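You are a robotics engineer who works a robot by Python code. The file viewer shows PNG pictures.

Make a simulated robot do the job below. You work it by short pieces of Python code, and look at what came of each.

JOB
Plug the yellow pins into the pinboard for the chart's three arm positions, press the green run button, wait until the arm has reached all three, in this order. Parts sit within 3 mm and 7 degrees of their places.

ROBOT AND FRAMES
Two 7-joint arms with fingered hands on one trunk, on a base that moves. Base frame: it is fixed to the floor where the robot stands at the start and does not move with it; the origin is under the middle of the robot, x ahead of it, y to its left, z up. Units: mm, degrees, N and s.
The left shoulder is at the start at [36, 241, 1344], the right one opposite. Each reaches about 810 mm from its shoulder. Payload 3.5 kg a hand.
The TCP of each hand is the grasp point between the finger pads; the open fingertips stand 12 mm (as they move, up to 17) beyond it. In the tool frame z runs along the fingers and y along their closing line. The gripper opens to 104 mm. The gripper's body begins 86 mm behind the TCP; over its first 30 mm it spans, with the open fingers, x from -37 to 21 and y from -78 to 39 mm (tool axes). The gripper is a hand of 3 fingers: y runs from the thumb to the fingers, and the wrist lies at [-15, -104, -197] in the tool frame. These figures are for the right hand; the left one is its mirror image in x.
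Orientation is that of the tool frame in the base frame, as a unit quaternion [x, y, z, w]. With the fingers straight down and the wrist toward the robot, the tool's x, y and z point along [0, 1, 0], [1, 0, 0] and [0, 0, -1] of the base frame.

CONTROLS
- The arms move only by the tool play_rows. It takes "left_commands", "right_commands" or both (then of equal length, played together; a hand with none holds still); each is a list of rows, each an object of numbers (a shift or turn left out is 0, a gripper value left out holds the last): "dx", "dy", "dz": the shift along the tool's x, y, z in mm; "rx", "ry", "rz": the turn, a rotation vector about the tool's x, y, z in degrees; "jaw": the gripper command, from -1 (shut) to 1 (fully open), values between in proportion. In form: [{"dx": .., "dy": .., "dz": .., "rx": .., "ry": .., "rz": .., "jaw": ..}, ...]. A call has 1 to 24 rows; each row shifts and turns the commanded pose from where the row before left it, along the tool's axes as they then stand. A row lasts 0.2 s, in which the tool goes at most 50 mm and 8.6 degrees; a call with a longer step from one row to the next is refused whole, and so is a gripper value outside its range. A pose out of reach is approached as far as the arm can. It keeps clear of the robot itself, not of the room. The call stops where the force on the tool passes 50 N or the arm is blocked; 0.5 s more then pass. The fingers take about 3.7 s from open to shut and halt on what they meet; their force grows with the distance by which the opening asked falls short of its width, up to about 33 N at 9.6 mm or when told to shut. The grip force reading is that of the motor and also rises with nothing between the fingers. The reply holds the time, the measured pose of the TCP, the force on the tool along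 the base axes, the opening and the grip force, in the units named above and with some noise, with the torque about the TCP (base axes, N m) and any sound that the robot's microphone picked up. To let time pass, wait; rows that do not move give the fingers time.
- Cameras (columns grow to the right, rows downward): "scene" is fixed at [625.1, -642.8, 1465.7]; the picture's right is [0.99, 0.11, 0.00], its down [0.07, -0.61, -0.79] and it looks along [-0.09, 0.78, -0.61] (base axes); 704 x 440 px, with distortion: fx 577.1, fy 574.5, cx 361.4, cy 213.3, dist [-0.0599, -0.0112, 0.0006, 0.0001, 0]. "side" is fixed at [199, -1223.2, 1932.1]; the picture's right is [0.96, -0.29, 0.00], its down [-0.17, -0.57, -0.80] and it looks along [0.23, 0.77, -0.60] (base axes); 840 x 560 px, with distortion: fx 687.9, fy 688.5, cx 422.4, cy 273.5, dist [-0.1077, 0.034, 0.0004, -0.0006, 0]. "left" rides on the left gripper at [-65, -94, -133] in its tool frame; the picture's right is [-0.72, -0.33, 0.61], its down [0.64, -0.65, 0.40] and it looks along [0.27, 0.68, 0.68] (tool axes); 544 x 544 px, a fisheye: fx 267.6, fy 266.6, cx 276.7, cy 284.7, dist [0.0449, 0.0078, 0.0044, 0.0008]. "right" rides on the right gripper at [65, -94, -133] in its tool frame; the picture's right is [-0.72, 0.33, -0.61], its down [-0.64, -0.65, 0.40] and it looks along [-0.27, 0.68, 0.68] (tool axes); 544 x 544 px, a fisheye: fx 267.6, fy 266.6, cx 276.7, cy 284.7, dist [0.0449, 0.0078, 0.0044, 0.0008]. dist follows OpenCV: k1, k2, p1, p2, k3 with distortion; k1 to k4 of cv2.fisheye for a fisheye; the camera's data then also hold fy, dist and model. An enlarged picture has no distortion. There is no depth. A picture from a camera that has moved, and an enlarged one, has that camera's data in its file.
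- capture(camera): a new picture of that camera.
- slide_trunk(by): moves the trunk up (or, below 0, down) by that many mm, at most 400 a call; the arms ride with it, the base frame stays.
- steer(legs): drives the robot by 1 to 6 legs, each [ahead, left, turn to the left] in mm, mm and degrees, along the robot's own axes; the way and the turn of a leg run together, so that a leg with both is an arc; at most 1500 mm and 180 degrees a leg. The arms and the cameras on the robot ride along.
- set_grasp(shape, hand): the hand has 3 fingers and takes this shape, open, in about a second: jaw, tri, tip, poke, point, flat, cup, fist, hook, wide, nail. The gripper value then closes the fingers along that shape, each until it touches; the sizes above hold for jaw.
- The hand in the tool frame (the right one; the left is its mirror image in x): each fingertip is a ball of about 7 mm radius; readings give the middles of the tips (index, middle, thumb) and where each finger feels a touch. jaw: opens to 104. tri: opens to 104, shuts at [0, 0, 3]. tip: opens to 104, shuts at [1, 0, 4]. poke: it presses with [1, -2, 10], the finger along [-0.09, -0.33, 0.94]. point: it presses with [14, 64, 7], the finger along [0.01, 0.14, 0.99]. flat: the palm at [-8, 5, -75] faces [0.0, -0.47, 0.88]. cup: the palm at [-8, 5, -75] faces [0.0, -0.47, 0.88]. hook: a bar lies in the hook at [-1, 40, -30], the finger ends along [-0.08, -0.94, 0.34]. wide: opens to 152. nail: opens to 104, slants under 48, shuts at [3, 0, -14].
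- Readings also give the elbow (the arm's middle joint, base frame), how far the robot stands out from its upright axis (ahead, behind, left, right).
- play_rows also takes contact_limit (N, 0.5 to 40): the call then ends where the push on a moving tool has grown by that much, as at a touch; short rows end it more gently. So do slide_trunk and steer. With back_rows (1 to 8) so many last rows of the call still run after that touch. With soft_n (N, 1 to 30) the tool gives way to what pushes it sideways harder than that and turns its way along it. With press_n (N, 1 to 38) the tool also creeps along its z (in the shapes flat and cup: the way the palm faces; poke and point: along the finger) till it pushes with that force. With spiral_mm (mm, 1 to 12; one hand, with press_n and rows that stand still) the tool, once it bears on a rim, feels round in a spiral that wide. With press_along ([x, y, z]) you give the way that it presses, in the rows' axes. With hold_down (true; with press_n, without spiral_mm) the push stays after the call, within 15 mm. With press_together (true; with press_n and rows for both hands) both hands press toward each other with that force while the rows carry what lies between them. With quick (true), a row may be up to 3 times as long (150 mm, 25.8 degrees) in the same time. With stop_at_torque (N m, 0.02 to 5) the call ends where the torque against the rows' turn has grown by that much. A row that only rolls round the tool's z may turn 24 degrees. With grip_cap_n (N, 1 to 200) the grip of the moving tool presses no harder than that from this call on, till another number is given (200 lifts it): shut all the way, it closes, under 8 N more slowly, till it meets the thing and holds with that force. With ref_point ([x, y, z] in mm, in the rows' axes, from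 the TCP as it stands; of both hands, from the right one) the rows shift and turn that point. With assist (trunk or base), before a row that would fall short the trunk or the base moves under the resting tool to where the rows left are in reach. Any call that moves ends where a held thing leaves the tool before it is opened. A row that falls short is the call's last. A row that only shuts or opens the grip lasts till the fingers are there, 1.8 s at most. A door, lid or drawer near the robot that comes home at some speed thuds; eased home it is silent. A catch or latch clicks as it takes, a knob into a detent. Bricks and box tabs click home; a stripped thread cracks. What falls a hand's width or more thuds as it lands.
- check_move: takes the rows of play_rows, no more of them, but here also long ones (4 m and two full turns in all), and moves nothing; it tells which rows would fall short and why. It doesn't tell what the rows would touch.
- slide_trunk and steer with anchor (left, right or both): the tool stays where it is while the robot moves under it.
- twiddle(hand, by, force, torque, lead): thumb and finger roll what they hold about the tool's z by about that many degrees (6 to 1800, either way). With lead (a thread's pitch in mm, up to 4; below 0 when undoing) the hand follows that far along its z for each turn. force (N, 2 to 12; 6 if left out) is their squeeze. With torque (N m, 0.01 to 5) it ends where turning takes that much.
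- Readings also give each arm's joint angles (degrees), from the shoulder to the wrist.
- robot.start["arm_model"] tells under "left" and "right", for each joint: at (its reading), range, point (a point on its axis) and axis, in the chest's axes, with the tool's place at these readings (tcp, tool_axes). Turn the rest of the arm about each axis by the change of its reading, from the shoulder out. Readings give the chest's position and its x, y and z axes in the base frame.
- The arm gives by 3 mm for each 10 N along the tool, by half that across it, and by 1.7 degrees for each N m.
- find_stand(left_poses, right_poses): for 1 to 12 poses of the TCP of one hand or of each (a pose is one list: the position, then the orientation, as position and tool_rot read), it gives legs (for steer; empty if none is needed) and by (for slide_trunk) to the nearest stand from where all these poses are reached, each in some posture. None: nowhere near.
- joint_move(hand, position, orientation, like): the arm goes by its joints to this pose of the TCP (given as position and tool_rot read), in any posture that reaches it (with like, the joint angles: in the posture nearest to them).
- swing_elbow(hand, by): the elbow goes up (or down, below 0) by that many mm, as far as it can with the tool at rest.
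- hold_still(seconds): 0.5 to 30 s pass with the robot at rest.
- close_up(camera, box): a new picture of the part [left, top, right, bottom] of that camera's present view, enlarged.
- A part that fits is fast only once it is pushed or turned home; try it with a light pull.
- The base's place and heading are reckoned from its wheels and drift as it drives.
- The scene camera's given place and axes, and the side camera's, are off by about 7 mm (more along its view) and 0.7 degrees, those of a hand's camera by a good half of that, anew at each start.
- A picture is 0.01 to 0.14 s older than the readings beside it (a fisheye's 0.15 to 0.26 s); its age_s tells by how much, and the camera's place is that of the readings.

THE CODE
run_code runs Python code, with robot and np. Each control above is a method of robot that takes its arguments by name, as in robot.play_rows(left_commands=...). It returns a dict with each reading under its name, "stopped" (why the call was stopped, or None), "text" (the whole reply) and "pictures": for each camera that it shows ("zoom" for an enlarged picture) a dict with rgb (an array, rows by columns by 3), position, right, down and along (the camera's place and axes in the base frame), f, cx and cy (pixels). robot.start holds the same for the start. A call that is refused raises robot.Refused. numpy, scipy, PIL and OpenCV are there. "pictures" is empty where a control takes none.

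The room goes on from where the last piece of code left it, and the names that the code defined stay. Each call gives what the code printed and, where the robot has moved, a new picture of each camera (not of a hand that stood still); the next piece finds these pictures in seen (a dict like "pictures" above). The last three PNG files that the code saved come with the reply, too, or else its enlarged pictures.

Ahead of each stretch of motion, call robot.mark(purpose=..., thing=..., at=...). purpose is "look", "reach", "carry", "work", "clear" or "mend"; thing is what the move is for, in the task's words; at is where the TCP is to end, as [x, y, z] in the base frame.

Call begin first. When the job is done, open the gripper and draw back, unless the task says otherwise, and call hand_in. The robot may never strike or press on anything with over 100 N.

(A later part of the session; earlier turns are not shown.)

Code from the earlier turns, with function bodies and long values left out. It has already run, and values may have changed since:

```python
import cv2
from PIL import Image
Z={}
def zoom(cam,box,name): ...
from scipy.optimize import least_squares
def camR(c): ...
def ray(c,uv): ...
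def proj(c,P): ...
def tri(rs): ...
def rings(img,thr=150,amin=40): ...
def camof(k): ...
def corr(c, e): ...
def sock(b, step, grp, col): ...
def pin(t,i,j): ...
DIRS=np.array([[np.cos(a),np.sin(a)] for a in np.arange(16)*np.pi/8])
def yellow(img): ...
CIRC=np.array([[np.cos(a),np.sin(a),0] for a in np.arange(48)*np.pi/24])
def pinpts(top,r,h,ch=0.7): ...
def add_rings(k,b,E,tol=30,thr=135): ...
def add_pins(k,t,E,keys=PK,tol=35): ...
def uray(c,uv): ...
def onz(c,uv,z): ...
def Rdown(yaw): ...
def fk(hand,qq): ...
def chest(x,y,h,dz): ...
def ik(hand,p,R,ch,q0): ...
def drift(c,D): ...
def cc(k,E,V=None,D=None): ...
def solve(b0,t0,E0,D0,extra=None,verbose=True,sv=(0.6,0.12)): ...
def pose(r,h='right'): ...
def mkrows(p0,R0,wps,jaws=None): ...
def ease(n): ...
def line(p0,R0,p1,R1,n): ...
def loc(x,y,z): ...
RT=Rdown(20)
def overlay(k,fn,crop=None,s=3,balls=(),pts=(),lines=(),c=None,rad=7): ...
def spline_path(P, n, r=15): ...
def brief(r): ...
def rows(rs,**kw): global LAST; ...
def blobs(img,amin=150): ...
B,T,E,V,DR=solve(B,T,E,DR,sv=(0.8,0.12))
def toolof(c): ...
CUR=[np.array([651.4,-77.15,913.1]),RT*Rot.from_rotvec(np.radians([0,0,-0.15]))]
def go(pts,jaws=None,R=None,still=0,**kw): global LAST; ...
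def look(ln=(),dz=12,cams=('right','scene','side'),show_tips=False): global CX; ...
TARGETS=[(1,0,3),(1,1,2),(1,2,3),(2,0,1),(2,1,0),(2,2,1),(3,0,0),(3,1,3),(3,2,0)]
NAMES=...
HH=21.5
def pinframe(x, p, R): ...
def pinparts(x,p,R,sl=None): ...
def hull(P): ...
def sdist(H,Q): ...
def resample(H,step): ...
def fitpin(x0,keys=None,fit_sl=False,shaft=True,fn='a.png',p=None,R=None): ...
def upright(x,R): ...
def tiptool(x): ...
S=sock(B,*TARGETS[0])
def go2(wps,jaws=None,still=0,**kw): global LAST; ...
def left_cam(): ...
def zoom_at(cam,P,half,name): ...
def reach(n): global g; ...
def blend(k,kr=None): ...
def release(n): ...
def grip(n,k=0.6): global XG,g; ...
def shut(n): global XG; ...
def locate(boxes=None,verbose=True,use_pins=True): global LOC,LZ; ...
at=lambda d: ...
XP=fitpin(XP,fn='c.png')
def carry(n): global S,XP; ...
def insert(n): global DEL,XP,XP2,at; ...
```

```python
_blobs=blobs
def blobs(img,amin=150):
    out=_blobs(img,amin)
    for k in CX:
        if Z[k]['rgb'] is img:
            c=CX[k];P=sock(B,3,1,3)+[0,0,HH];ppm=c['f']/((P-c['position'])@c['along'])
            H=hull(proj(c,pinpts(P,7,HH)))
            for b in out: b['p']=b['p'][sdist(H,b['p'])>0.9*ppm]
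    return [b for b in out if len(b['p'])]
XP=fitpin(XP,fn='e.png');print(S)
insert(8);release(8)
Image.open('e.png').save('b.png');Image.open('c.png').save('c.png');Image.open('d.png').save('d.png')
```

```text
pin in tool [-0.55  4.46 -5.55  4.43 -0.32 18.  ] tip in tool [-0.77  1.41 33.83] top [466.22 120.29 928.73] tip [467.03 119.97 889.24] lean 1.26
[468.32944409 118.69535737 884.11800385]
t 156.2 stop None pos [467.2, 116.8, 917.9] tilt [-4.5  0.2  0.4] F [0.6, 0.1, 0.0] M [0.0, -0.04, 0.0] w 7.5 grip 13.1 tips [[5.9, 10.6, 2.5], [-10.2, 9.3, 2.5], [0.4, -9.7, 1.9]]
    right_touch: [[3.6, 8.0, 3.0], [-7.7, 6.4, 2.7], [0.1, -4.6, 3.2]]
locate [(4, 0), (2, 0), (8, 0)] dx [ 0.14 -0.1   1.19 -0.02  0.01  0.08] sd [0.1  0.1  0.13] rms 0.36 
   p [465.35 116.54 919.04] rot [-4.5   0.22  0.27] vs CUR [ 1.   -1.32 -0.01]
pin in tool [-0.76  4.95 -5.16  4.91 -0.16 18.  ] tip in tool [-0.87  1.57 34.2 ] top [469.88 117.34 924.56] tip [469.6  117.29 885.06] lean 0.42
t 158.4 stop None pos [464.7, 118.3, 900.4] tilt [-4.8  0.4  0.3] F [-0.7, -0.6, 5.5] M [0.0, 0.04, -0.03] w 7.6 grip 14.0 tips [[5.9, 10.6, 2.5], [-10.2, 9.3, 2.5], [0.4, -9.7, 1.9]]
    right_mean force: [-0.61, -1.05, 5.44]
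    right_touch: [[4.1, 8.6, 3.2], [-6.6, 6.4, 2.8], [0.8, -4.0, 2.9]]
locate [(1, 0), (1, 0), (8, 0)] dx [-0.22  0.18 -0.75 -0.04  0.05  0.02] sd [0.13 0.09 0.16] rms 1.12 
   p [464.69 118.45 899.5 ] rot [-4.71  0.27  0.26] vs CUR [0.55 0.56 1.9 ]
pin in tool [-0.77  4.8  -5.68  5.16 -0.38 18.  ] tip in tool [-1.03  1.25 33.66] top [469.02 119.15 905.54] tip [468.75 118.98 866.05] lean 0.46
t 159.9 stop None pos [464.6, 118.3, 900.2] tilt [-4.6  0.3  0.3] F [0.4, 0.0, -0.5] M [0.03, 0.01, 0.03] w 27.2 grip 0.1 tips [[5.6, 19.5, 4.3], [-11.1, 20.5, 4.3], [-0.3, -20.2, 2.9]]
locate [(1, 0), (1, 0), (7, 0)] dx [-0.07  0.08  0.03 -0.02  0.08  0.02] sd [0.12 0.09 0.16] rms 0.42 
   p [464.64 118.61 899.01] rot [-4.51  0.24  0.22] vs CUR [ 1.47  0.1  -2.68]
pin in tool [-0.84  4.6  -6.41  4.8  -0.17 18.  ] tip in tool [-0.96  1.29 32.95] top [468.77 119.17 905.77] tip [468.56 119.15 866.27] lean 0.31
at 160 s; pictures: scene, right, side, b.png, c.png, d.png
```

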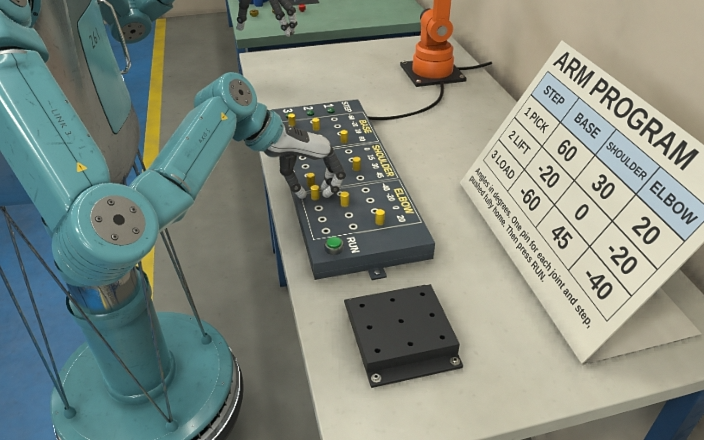

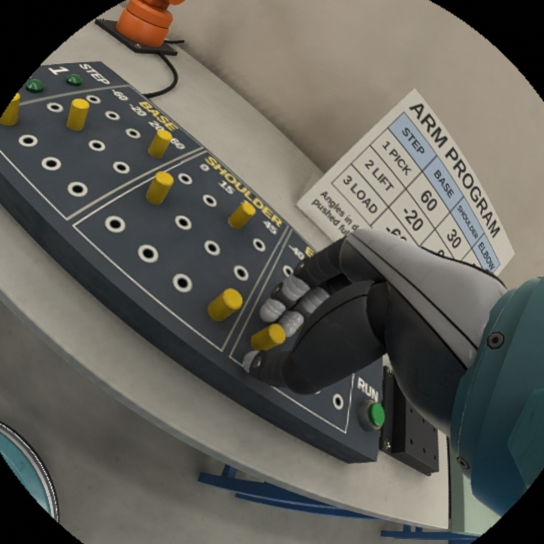

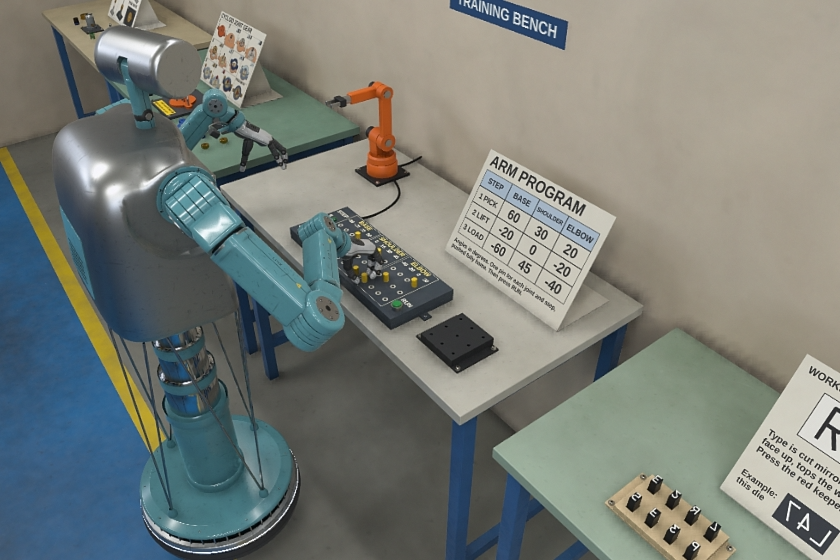

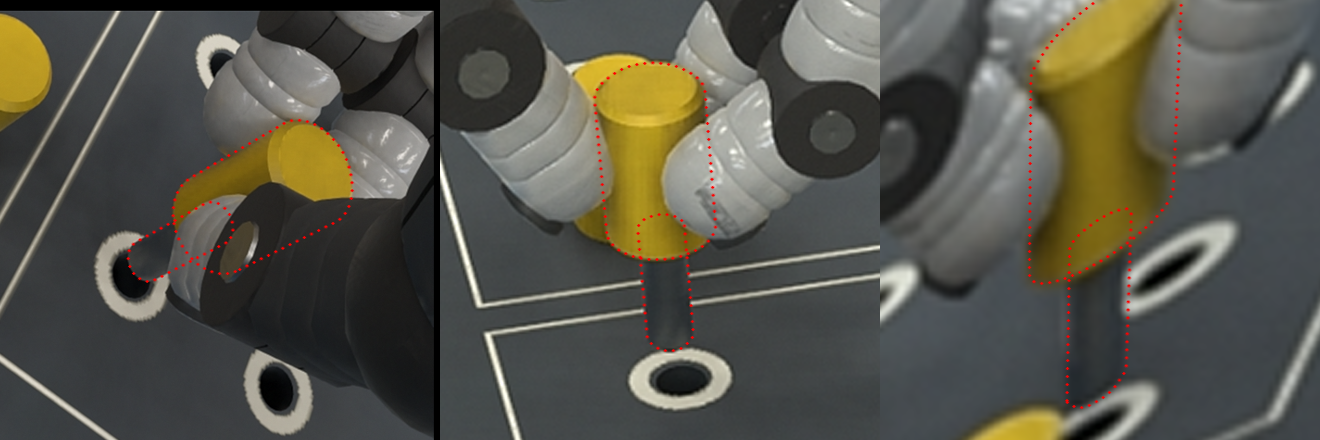

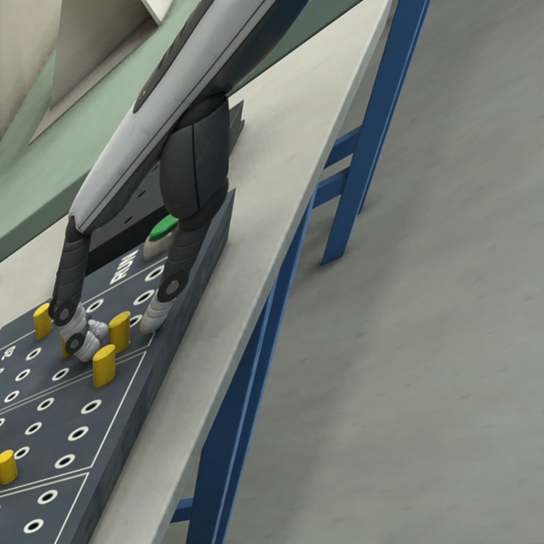

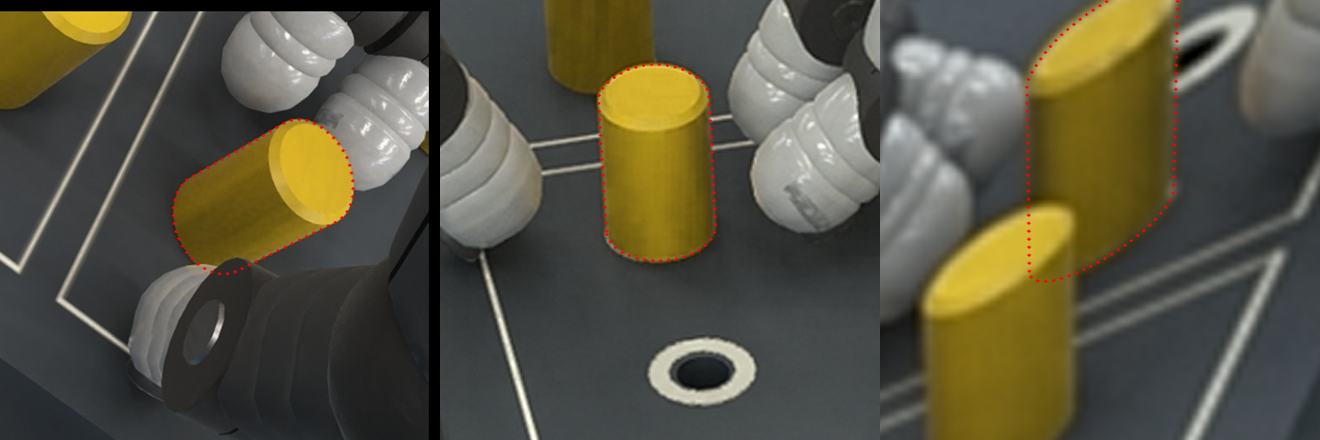

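```python
blobs=_blobs
BT,e=tri([ray(cc('scene_boardB',E,V),(260,316)),ray(cc('side_board',E,V),(401,386)),ray(cc('r0_board',E,V),(385,397)),ray(cc('l0_boardB',E,V),(353,146))]);print(BT,e)
bt=lambda h:BT+[0,0,h]-RT.apply([1,-1,10])
robot.mark(purpose='reach',thing='green run button',at=bt(0).tolist())
p=CUR[0];h=bt(35)
go(spline_path([p,[p[0],p[1],948],[h[0],h[1],950],h],10,r=[(26,50),(40,8)]),R=RT)
LAST=robot.set_grasp(shape='poke',hand='right');brief(LAST)
def check_pins():
    zoom('scene',[270,100,390,180],'scene_fA');zoom('scene',[285,150,415,235],'scene_fB');zoom('side',[300,212,430,298],'side_f')
    L=left_cam();zoom('left',[335,60,480,200],'l_f');cl=dict(Z['l_f']);cl.update({a:L[a] for a in('position','right','down','along')})
    C={'scene_fA':cc('scene_fA',E,V),'scene_fB':cc('scene_fB',E,V),'side_f':cc('side_f',E,V),'l_f':cl}
    BLs={k:blobs(Z[k]['rgb'],amin=60) for k in C}
    for s,nm in zip(TARGETS,NAMES):
        P=sock(B,*s)+[0,0,HH];o=[]
        for k,c in C.items():
            for b in BLs[k]:
                e=(proj(c,pinpts(P,7,HH,1))@DIRS.T).max(0)-b['sup']
                if np.abs(e).max()<15 and np.abs(e[:8]+e[8:]).max()<2.5: o.append((c,b['sup']))
        if not o: print(nm,'hidden');continue
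        r=least_squares(lambda d:np.r_[d*0.05,np.concatenate([(proj(c,pinpts(P+d,7,HH,1))@DIRS.T).max(0)-su for c,su in o])],np.zeros(3))
        print(nm,'views',len(o),'offset',r.x.round(2),'rms px',r.fun.std().round(2))
check_pins()
locate([[0,130,160,300],[80,200,260,380]])
zoom('scene',[265,95,445,280],'scene_all');Image.fromarray(Z['scene_all']['rgb']).save('d.png')
look(dz=20,cams=('right','side'),ln=[BT+CIRC*11],show_tips=True)
```

```text
[518.08834992  -5.11903809 897.4615002 ] [0.3, 0.6, 0.9, 0.6]
t 162.6 stop None pos [520.5, -9.3, 941.4] tilt [ 0.3 -0.1  0.2] F [0.0, 0.2, -0.2] M [-0.01, -0.02, 0.01] w 27.0 grip 0.1 tips [[5.6, 19.5, 4.3], [-11.1, 20.5, 4.3], [-0.5, -21.4, 3.8]]
t 164.2 stop None pos [520.4, -9.1, 941.6] tilt [ 0.3 -0.1  0.2] F [-0.1, 0.2, 0.9] M [-0.05, 0.02, -0.01] w 0.0 grip 0.0 tips [[1.7, 2.7, 3.6], [-8.8, -3.9, -42.6], [10.2, 1.4, -38.5]]
scene_fA 5.46 times; it has an f, cx and cy of its own (442, 704, 3)
scene_fB 5.17 times; it has an f, cx and cy of its own (442, 704, 3)
side_f 6.44 times; it has an f, cx and cy of its own (564, 840, 3)
l_f 2.03 times; it has an f, cx and cy of its own (544, 544, 3)
step 1 BASE 60 views 2 offset [ 0.08 -0.14  0.13] rms px 0.26
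step 1 SHOULDER 30 views 1 offset [ 6.53 -5.52 -3.73] rms px 0.31
step 1 ELBOW 20 views 2 offset [0.09 0.03 0.05] rms px 0.32
step 2 BASE -20 views 2 offset [0.38 0.36 0.14] rms px 0.19
step 2 SHOULDER 0 views 1 offset [ 3.49 -3.7  -2.95] rms px 0.28
step 2 ELBOW -20 views 1 offset [ 5.2  -5.53 -3.17] rms px 0.28
step 3 BASE -60 views 2 offset [ 0.29 -0.46  0.07] rms px 0.26
step 3 SHOULDER 45 hidden
step 3 ELBOW -40 hidden
locate [(12, 0), (9, 0)] dx [-0.01  0.19 -0.   -0.    0.06  0.  ] sd [0.16 0.07 0.25] rms 0.36 
   p [519.94  -8.62 941.41] rot [ 0.11 -0.07  0.13] vs CUR [ 0.57 -2.9  -1.05]
scene_all 2.37 times; it has an f, cx and cy of its own (442, 704, 3)
at 164 s; pictures: scene, right, side, d.png, a.png, b.png
```

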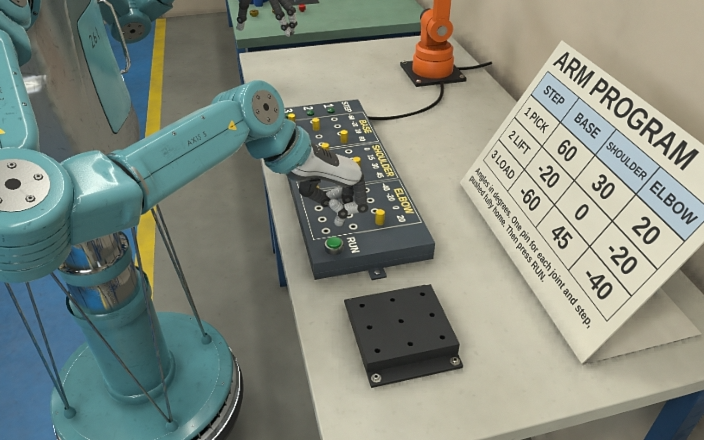

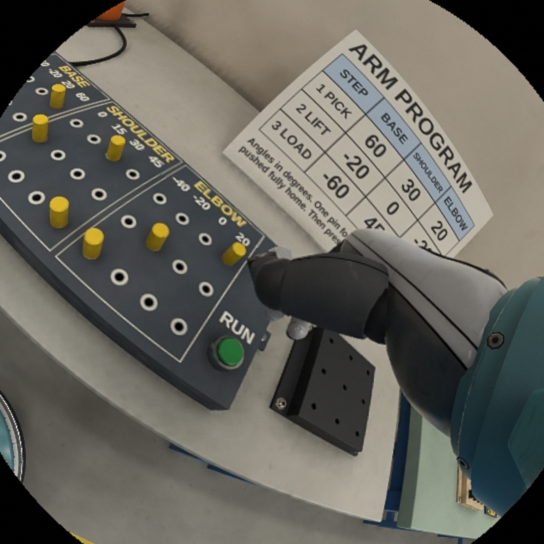

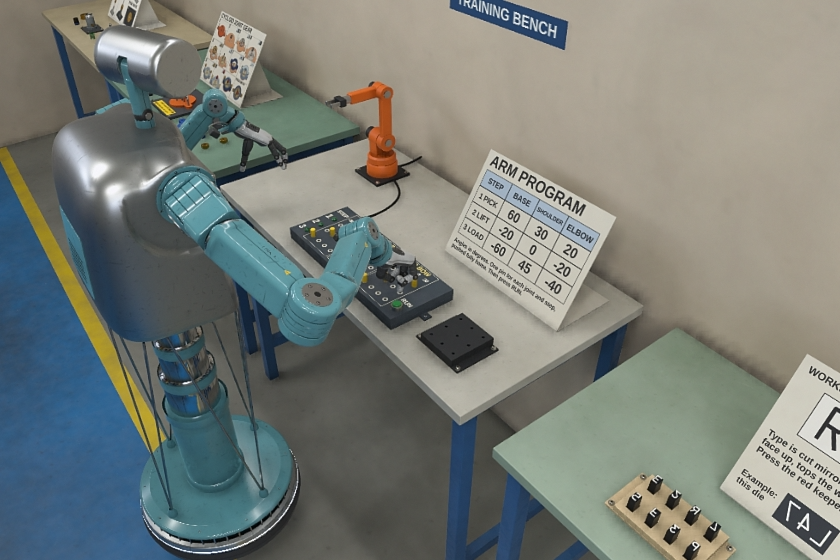

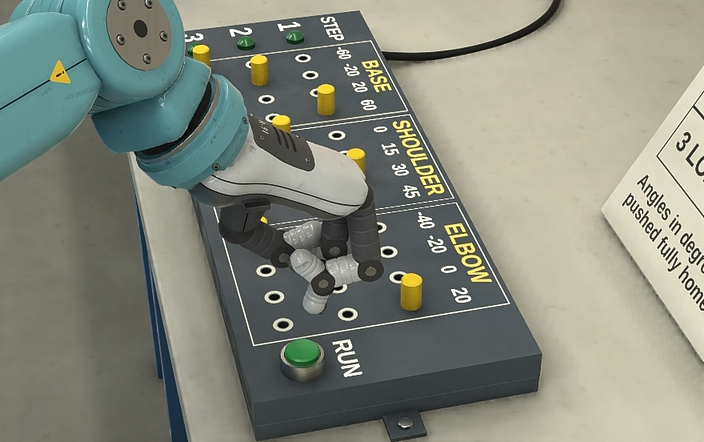

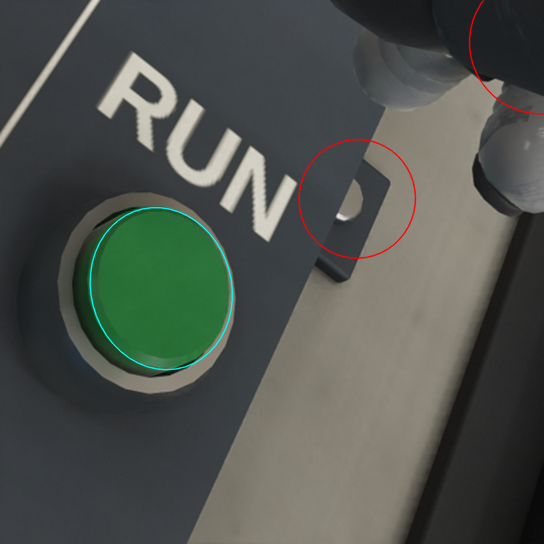

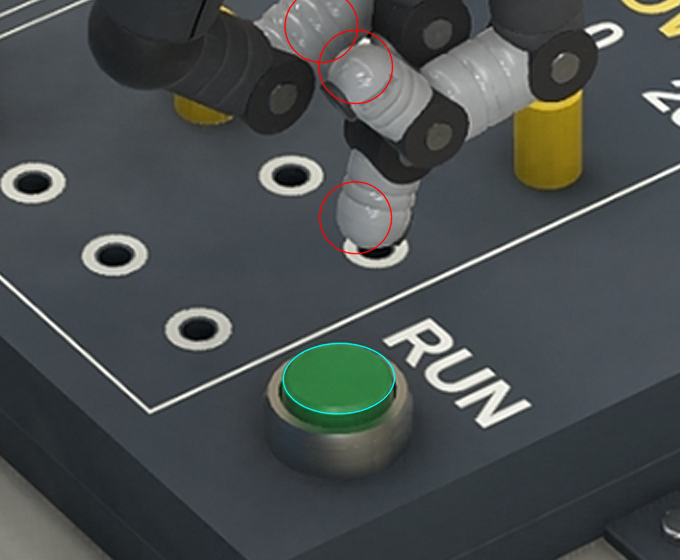

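```python
def check_pins(hand_boxes=()):
    zoom('scene',[270,100,390,180],'scene_fA');zoom('scene',[285,150,415,235],'scene_fB');zoom('side',[300,212,430,298],'side_f')
    L=left_cam();zoom('left',[335,60,480,200],'l_f');cl=dict(Z['l_f']);cl.update({a:L[a] for a in('position','right','down','along')})
    C={'scene_fA':cc('scene_fA',E,V),'scene_fB':cc('scene_fB',E,V),'side_f':cc('side_f',E,V),'l_f':cl}
    for i,bx in enumerate(hand_boxes):
        zoom('right',bx,'r_f%d'%i);C['r_f%d'%i]=LOC['mv'](corr(Z['r_f%d'%i],E['right']))
    BLs={k:blobs(Z[k]['rgb'],amin=60) for k in C}
    for s,nm in zip(TARGETS,NAMES):
        P=sock(B,*s)+[0,0,HH];o=[]
        for k,c in C.items():
            for b in BLs[k]:
                e=(proj(c,pinpts(P,7,HH,1))@DIRS.T).max(0)-b['sup']
                if np.abs(e).max()<15 and np.abs(e[:8]+e[8:]).max()<2.5: o.append((c,b['sup'],k))
        if not o: print(nm,'hidden');continue
        r=least_squares(lambda d:np.r_[d*0.05,np.concatenate([(proj(c,pinpts(P+d,7,HH,1))@DIRS.T).max(0)-su for c,su,_ in o])],np.zeros(3))
        print(nm,[k for _,_,k in o],'offset',r.x.round(2),'rms px',r.fun.std().round(2))
    return C
C=check_pins([[35,185,185,275],[25,100,145,180]])
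overlay('r_f0','a.png',s=1,c=C['r_f0'],lines=[sock(B,*s)+CIRC*7+[0,0,z] for s in TARGETS[1:3]+TARGETS[5:6]+TARGETS[7:] for z in (0,HH-1)])
Image.fromarray(Z['l_f']['rgb']).save('b.png')
```

```text
scene_fA 5.46 times; it has an f, cx and cy of its own (442, 704, 3)
scene_fB 5.17 times; it has an f, cx and cy of its own (442, 704, 3)
side_f 6.44 times; it has an f, cx and cy of its own (564, 840, 3)
l_f 2.03 times; it has an f, cx and cy of its own (544, 544, 3)
r_f0 2.28 times; it has an f, cx and cy of its own (544, 544, 3)
r_f1 2.07 times; it has an f, cx and cy of its own (544, 544, 3)
step 1 BASE 60 ['scene_fA', 'l_f', 'r_f1'] offset [ 0.12 -0.16  0.14] rms px 0.26
step 1 SHOULDER 30 ['l_f', 'r_f0', 'r_f1'] offset [ 0.79 -0.26  0.12] rms px 0.26
step 1 ELBOW 20 ['scene_fB', 'l_f'] offset [0.08 0.03 0.05] rms px 0.34
step 2 BASE -20 ['scene_fA', 'l_f'] offset [0.38 0.36 0.14] rms px 0.19
step 2 SHOULDER 0 ['l_f', 'r_f1'] offset [-0.21 -0.13  0.07] rms px 0.24
step 2 ELBOW -20 ['l_f', 'r_f0'] offset [0.35 0.42 0.05] rms px 0.26
step 3 BASE -60 ['side_f', 'l_f'] offset [ 0.3  -0.45  0.07] rms px 0.25
step 3 SHOULDER 45 ['r_f0'] offset [-0.16 -0.   -0.03] rms px 0.07
step 3 ELBOW -40 ['r_f0'] offset [0.49 0.5  0.02] rms px 0.08
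at 164 s; pictures: a.png, b.png
```

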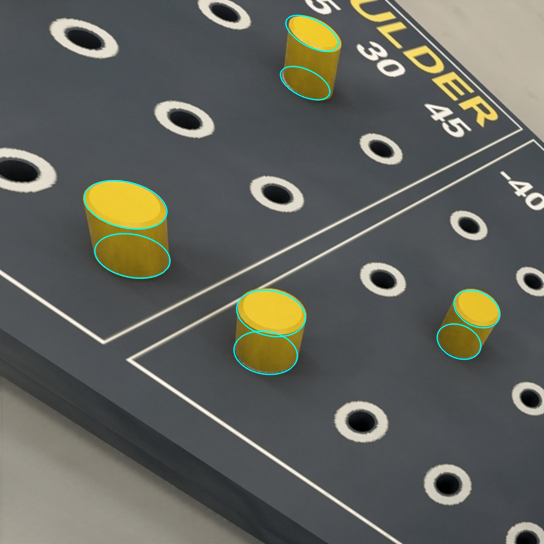

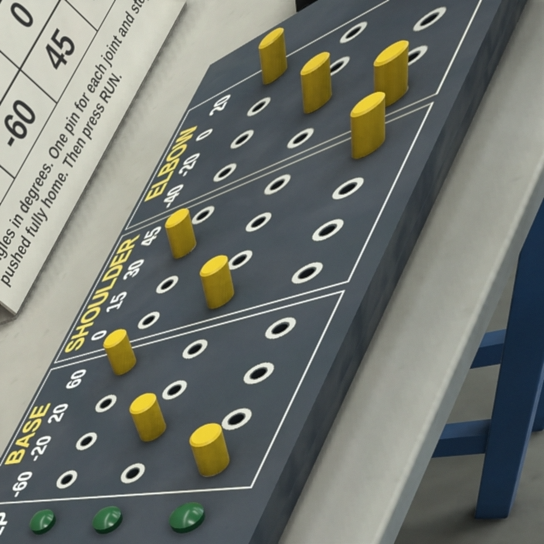

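```python
cl=robot.capture(camera='left')['pictures']['left'];cs=robot.capture(camera='side')['pictures']['side']
cl2=corr(cl,E['left']);cs2=drift(corr(cs,E['side']),DR)
tipO,e=tri([uray(cl2,(71,226)),uray(cs2,(327,102))]);print('orange tip',tipO.round(),e,'reach',np.linalg.norm(tipO[:2]-[664,698]))
zoom('side',[300,60,470,200],'side_o0')
Image.fromarray(cl['rgb']).save('a.png');Image.fromarray(Z['side_o0']['rgb']).save('b.png')
```

```text
orange tip [ 496.  670. 1133.] [0.1, 0.1] reach 170.62900742029282
side_o0 3.95 times; it has an f, cx and cy of its own (564, 840, 3)
at 164 s; pictures: a.png, b.png
```

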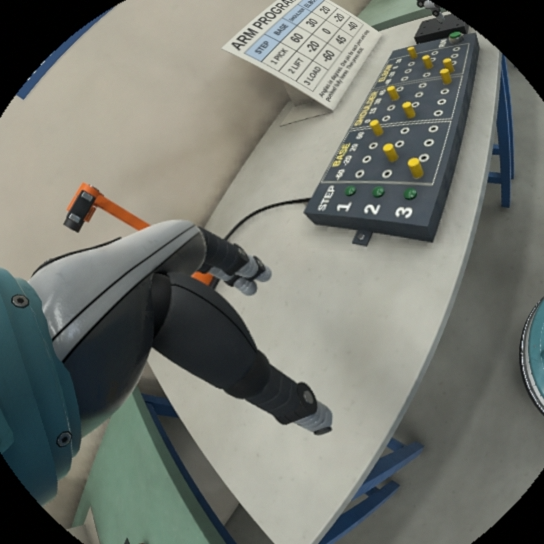

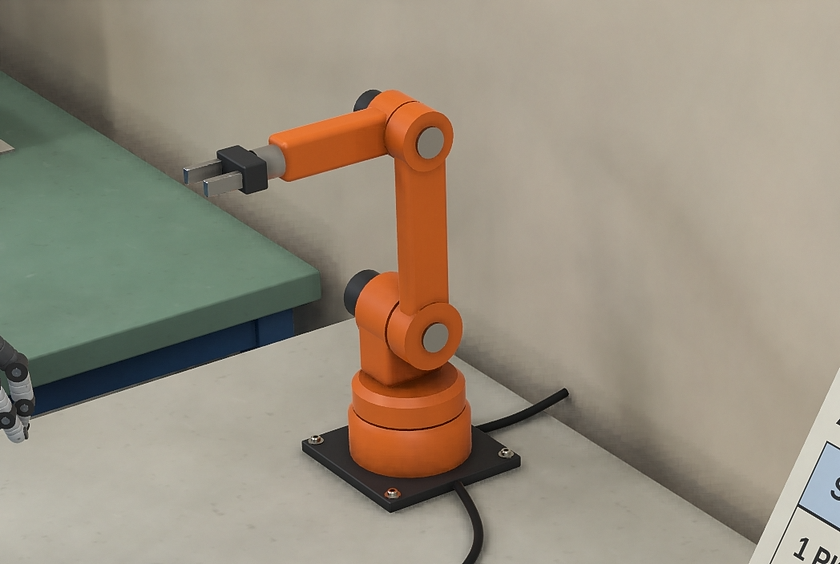

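```python
blend(0.8,0.3)
bt=lambda h:BT+[0,0,h]-RT.apply([1.4,1.2,10.5])
robot.mark(purpose='work',thing='green run button',at=bt(-4).tolist())
go([bt(h) for h in (29,20,11,5)],R=RT)
go([bt(h) for h in (2,-1,-4,-6.5,-8.5)],still=2,contact_limit=12)
locate([[0,130,160,300],[80,200,260,380]])
look(dz=12,cams=('side',),ln=[BT+CIRC*11])
zoom('side',[300,60,470,240],'side_o1');Image.fromarray(Z['side_o1']['rgb']).save('b.png')
```

```text
t 165.5 stop None pos [518.6, -3.8, 911.2] tilt [0.3 0.1 0.2] F [-0.9, 0.4, -1.2] M [-0.03, 0.01, -0.01] w 0.0 grip 0.0 tips [[1.9, -1.2, 2.4], [-9.4, -3.6, -46.6], [6.4, -3.9, -40.2]]
t 167.5 stop None pos [519.3, -5.2, 904.2] tilt [0.  0.  0.2] F [-1.2, -2.0, 11.2] M [0.03, 0.03, 0.01] w 0.0 grip 0.1 tips [[3.1, -1.2, 2.2], [-9.4, -3.6, -46.6], [6.4, -3.9, -40.2]]
    right_mean force: [-0.25, -1.31, 9.79]
    right_touch: [[4.3, 1.7, 9.4], -, -]
    heard: click
locate [(10, 0), (8, 0)] dx [ 0.12  0.74 -0.15  0.05  0.01  0.05] sd [0.14 0.07 0.21] rms 0.41 
   p [519.59  -4.37 904.7 ] rot [-0.21 -0.04  0.17] vs CUR [2.15 2.48 5.24]
side_o1 3.09 times; it has an f, cx and cy of its own (564, 840, 3)
at 167 s; pictures: scene, right, side, a.png, b.png
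```

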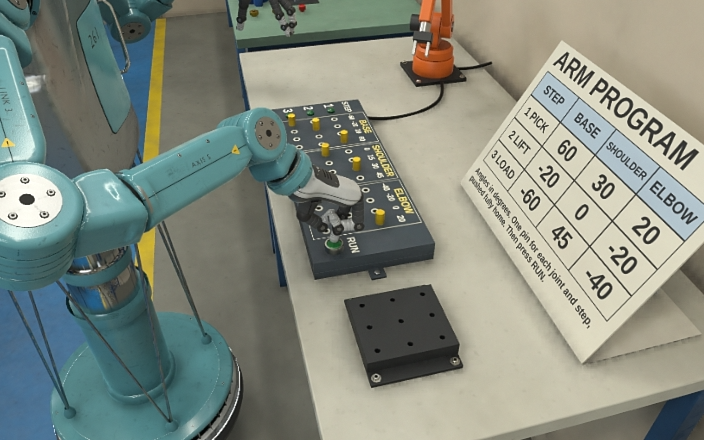

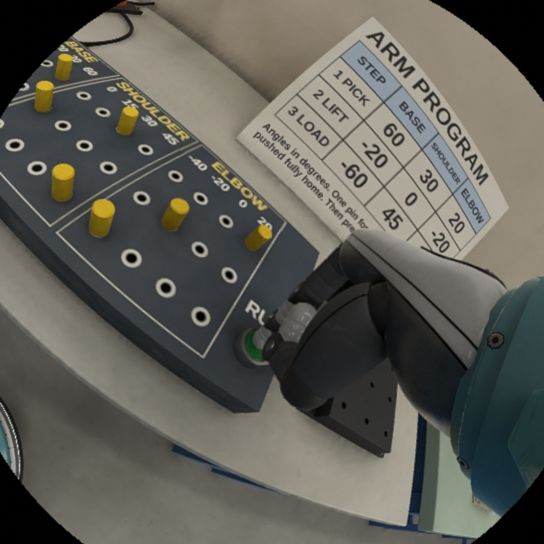

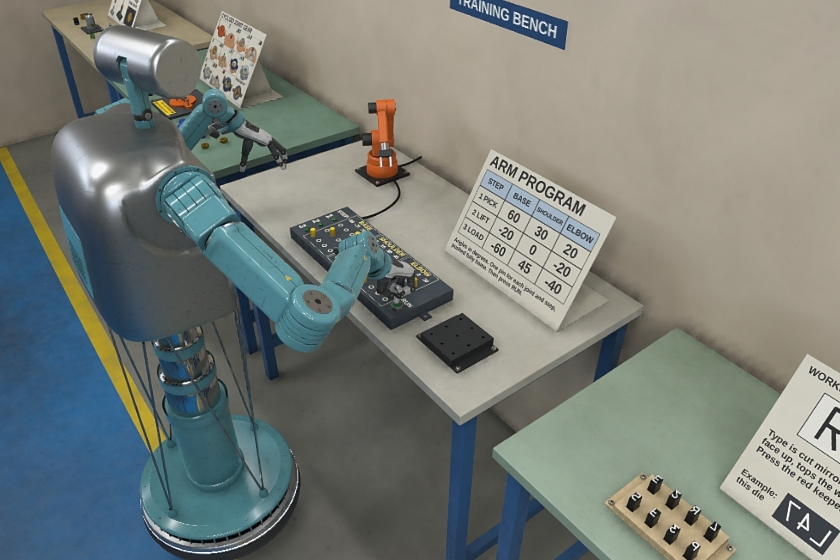

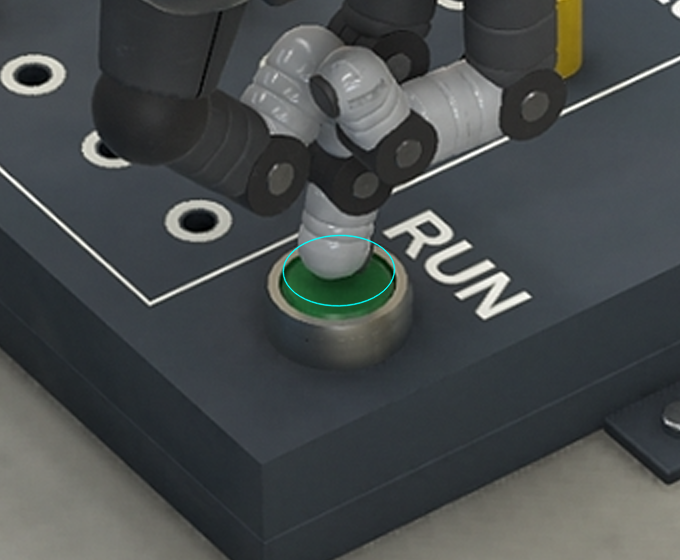

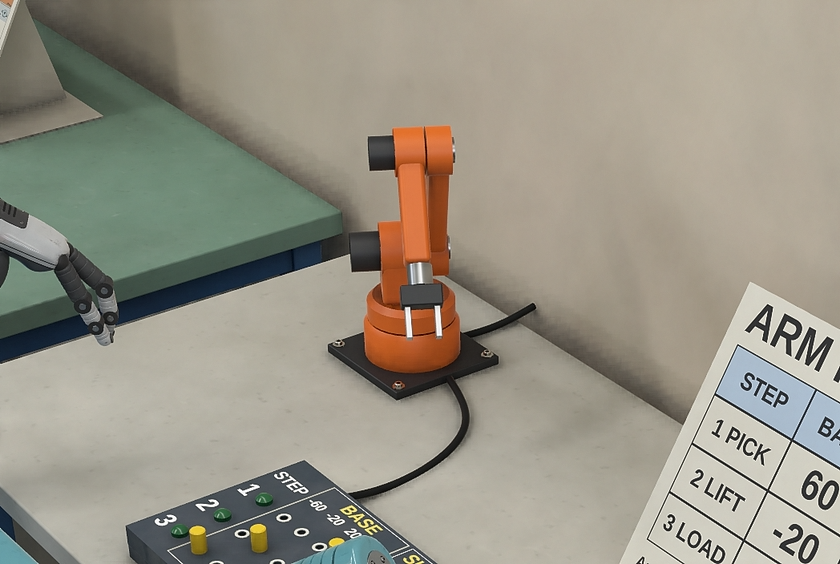

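```python
end=np.array([520.,-170,1010])
robot.mark(purpose='clear',thing='green run button',at=end.tolist())
FR=[]
def snap():
    a=robot.close_up(camera='side',box=[285,60,455,245])['pictures']['zoom']['rgb']
    I=cv2.resize(a[:,130:710],(400,390)).copy();cv2.putText(I,str(LAST['clock']),(8,24),0,.8,(0,0,0),2);FR.append(I)
p=CUR[0];go(spline_path([p,[p[0],p[1],985],end],9,r=[(50,70)]));snap()
LAST=robot.set_grasp(shape='jaw',hand='right');brief(LAST);snap()
for i in range(4):
    LAST=robot.hold_still(seconds=1);snap()
    print(LAST['clock'],LAST.get('heard'))
Image.fromarray(np.vstack([np.hstack(FR[:3]),np.hstack(FR[3:])])).save('a.png')
```

```text
t 169.7 stop None pos [521.6, -167.4, 1009.4] tilt [0.1 0.1 0. ] F [-0.1, -0.5, -0.6] M [-0.01, -0.01, -0.01] w 0.0 grip 0.1 tips [[1.8, -0.9, 2.6], [-9.4, -3.6, -46.6], [6.4, -3.9, -40.2]]
t 170.8 stop None pos [521.5, -167.4, 1009.2] tilt [0.  0.  0.2] F [0.5, -0.1, -0.2] M [0.01, 0.0, -0.02] w 95.2 grip 0.0 tips [[5.0, 53.8, 4.2], [-11.0, 55.0, 3.9], [-0.3, -55.1, 2.0]]
171.9 None
173.1 None
174.2 None
175.3 None
at 175 s; pictures: scene, right, side, a.png
```

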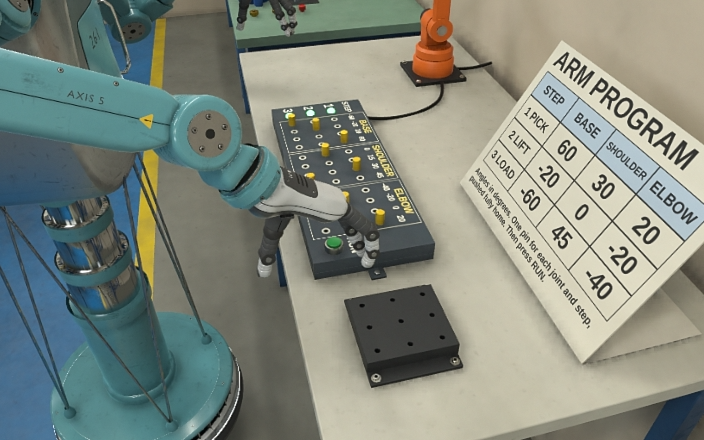

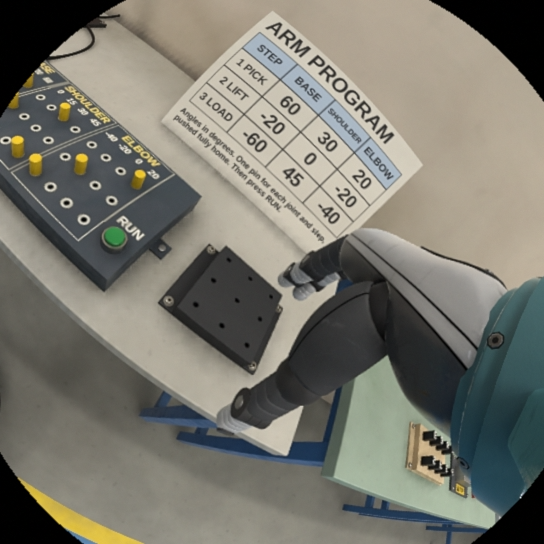

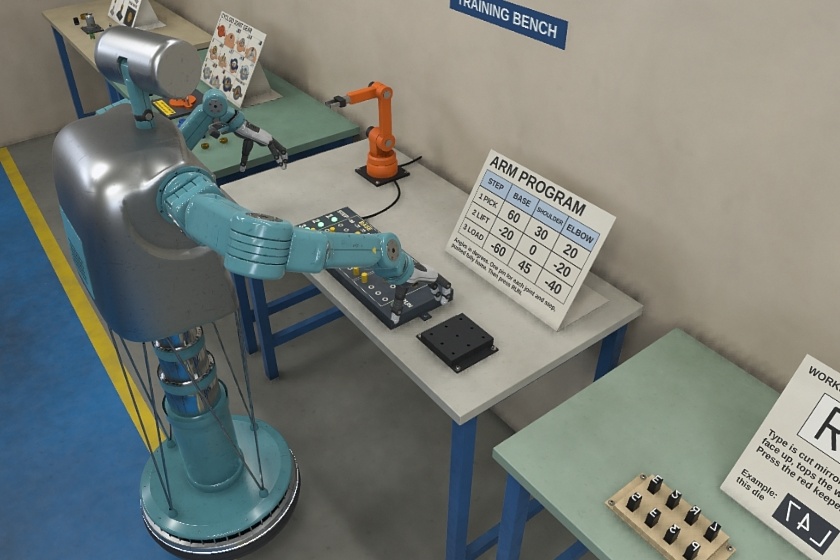

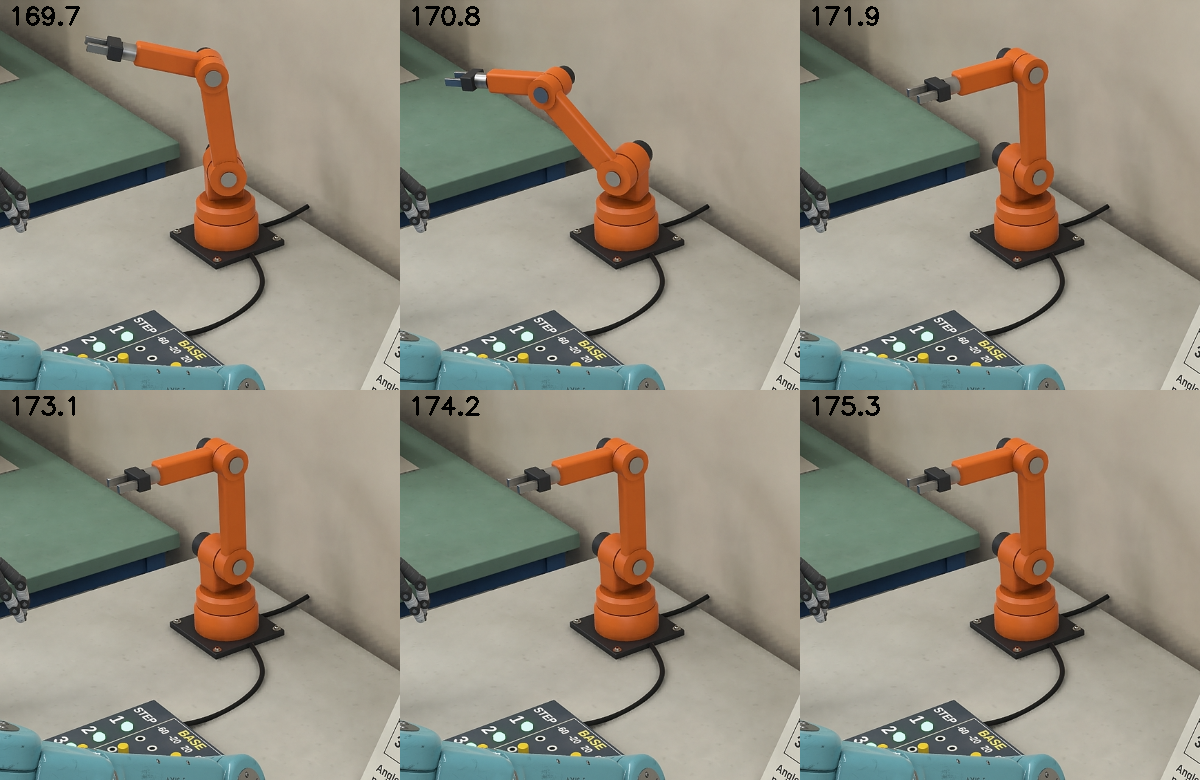

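```python
locate([[0,110,130,250]])
C=check_pins([[0,125,110,200],[50,130,170,215]])
print(LAST['right_gripper_width'],LAST['left_gripper_width'],LAST['left_wrist_force'],LAST['right_wrist_force'])
Image.fromarray(Z['l_f']['rgb']).save('a.png');Image.fromarray(Z['scene_fA']['rgb']).save('b.png')
```

```text
locate [(23, 0)] dx [-0.25  0.88  0.28 -0.03  0.01  0.08] sd [0.41 0.3  0.55] rms 0.31 
   p [ 521.13 -168.06 1010.2 ] rot [ 0.01 -0.04  0.13] vs CUR [1.13 1.94 0.2 ]
scene_fA 5.46 times; it has an f, cx and cy of its own (442, 704, 3)
scene_fB 5.17 times; it has an f, cx and cy of its own (442, 704, 3)
side_f 6.44 times; it has an f, cx and cy of its own (564, 840, 3)
l_f 2.03 times; it has an f, cx and cy of its own (544, 544, 3)
r_f0 2.00 times; it has an f, cx and cy of its own (544, 544, 3)
r_f1 2.58 times; it has an f, cx and cy of its own (544, 544, 3)
step 1 BASE 60 ['scene_fA', 'l_f'] offset [ 0.08 -0.16  0.14] rms px 0.25
step 1 SHOULDER 30 ['scene_fA', 'scene_fB', 'l_f', 'r_f0'] offset [ 0.74 -0.39  0.12] rms px 0.3
step 1 ELBOW 20 ['scene_fB', 'l_f', 'r_f1'] offset [ 0.12 -0.08  0.07] rms px 0.31
step 2 BASE -20 ['scene_fA', 'l_f'] offset [0.37 0.34 0.14] rms px 0.22
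step 2 SHOULDER 0 ['scene_fA', 'l_f'] offset [-0.34 -0.08  0.1 ] rms px 0.27
step 2 ELBOW -20 ['l_f', 'r_f0', 'r_f1'] offset [ 0.38  0.33 -0.01] rms px 0.26
step 3 BASE -60 ['scene_fA', 'l_f'] offset [ 0.36 -0.44  0.13] rms px 0.2
step 3 SHOULDER 45 ['r_f0'] offset [-0.15  0.25 -0.23] rms px 0.14
step 3 ELBOW -40 ['side_f', 'r_f0'] offset [ 0.26 -0.11  0.52] rms px 0.32
97.9 103.7 [0.1, -0.4, 0.3] [-0.5, 0.4, -0.8]
at 178 s; pictures: a.png, b.png
```

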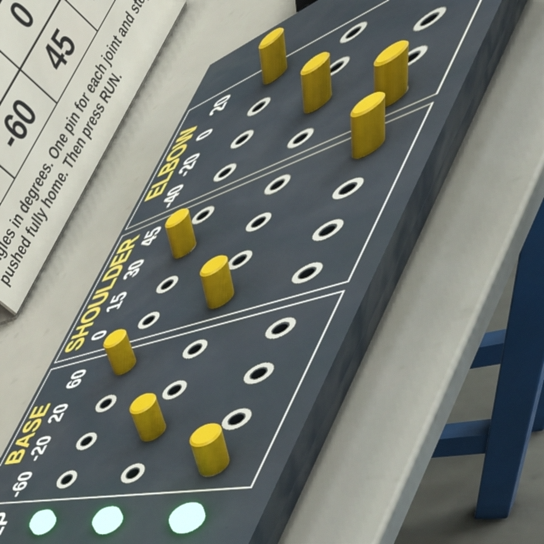

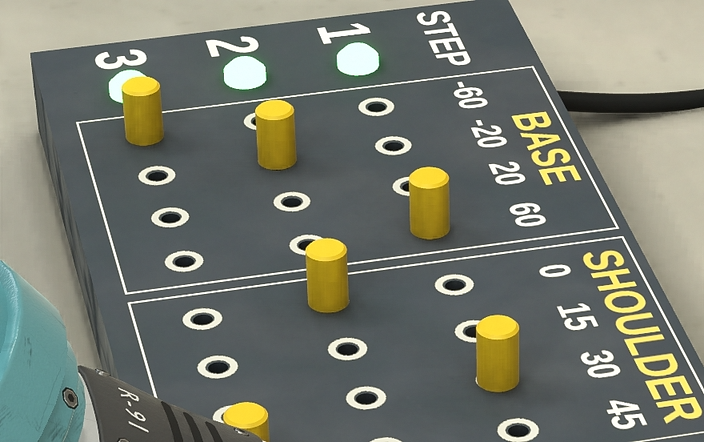

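Request:
hand_in()

```text
Handed in.
```

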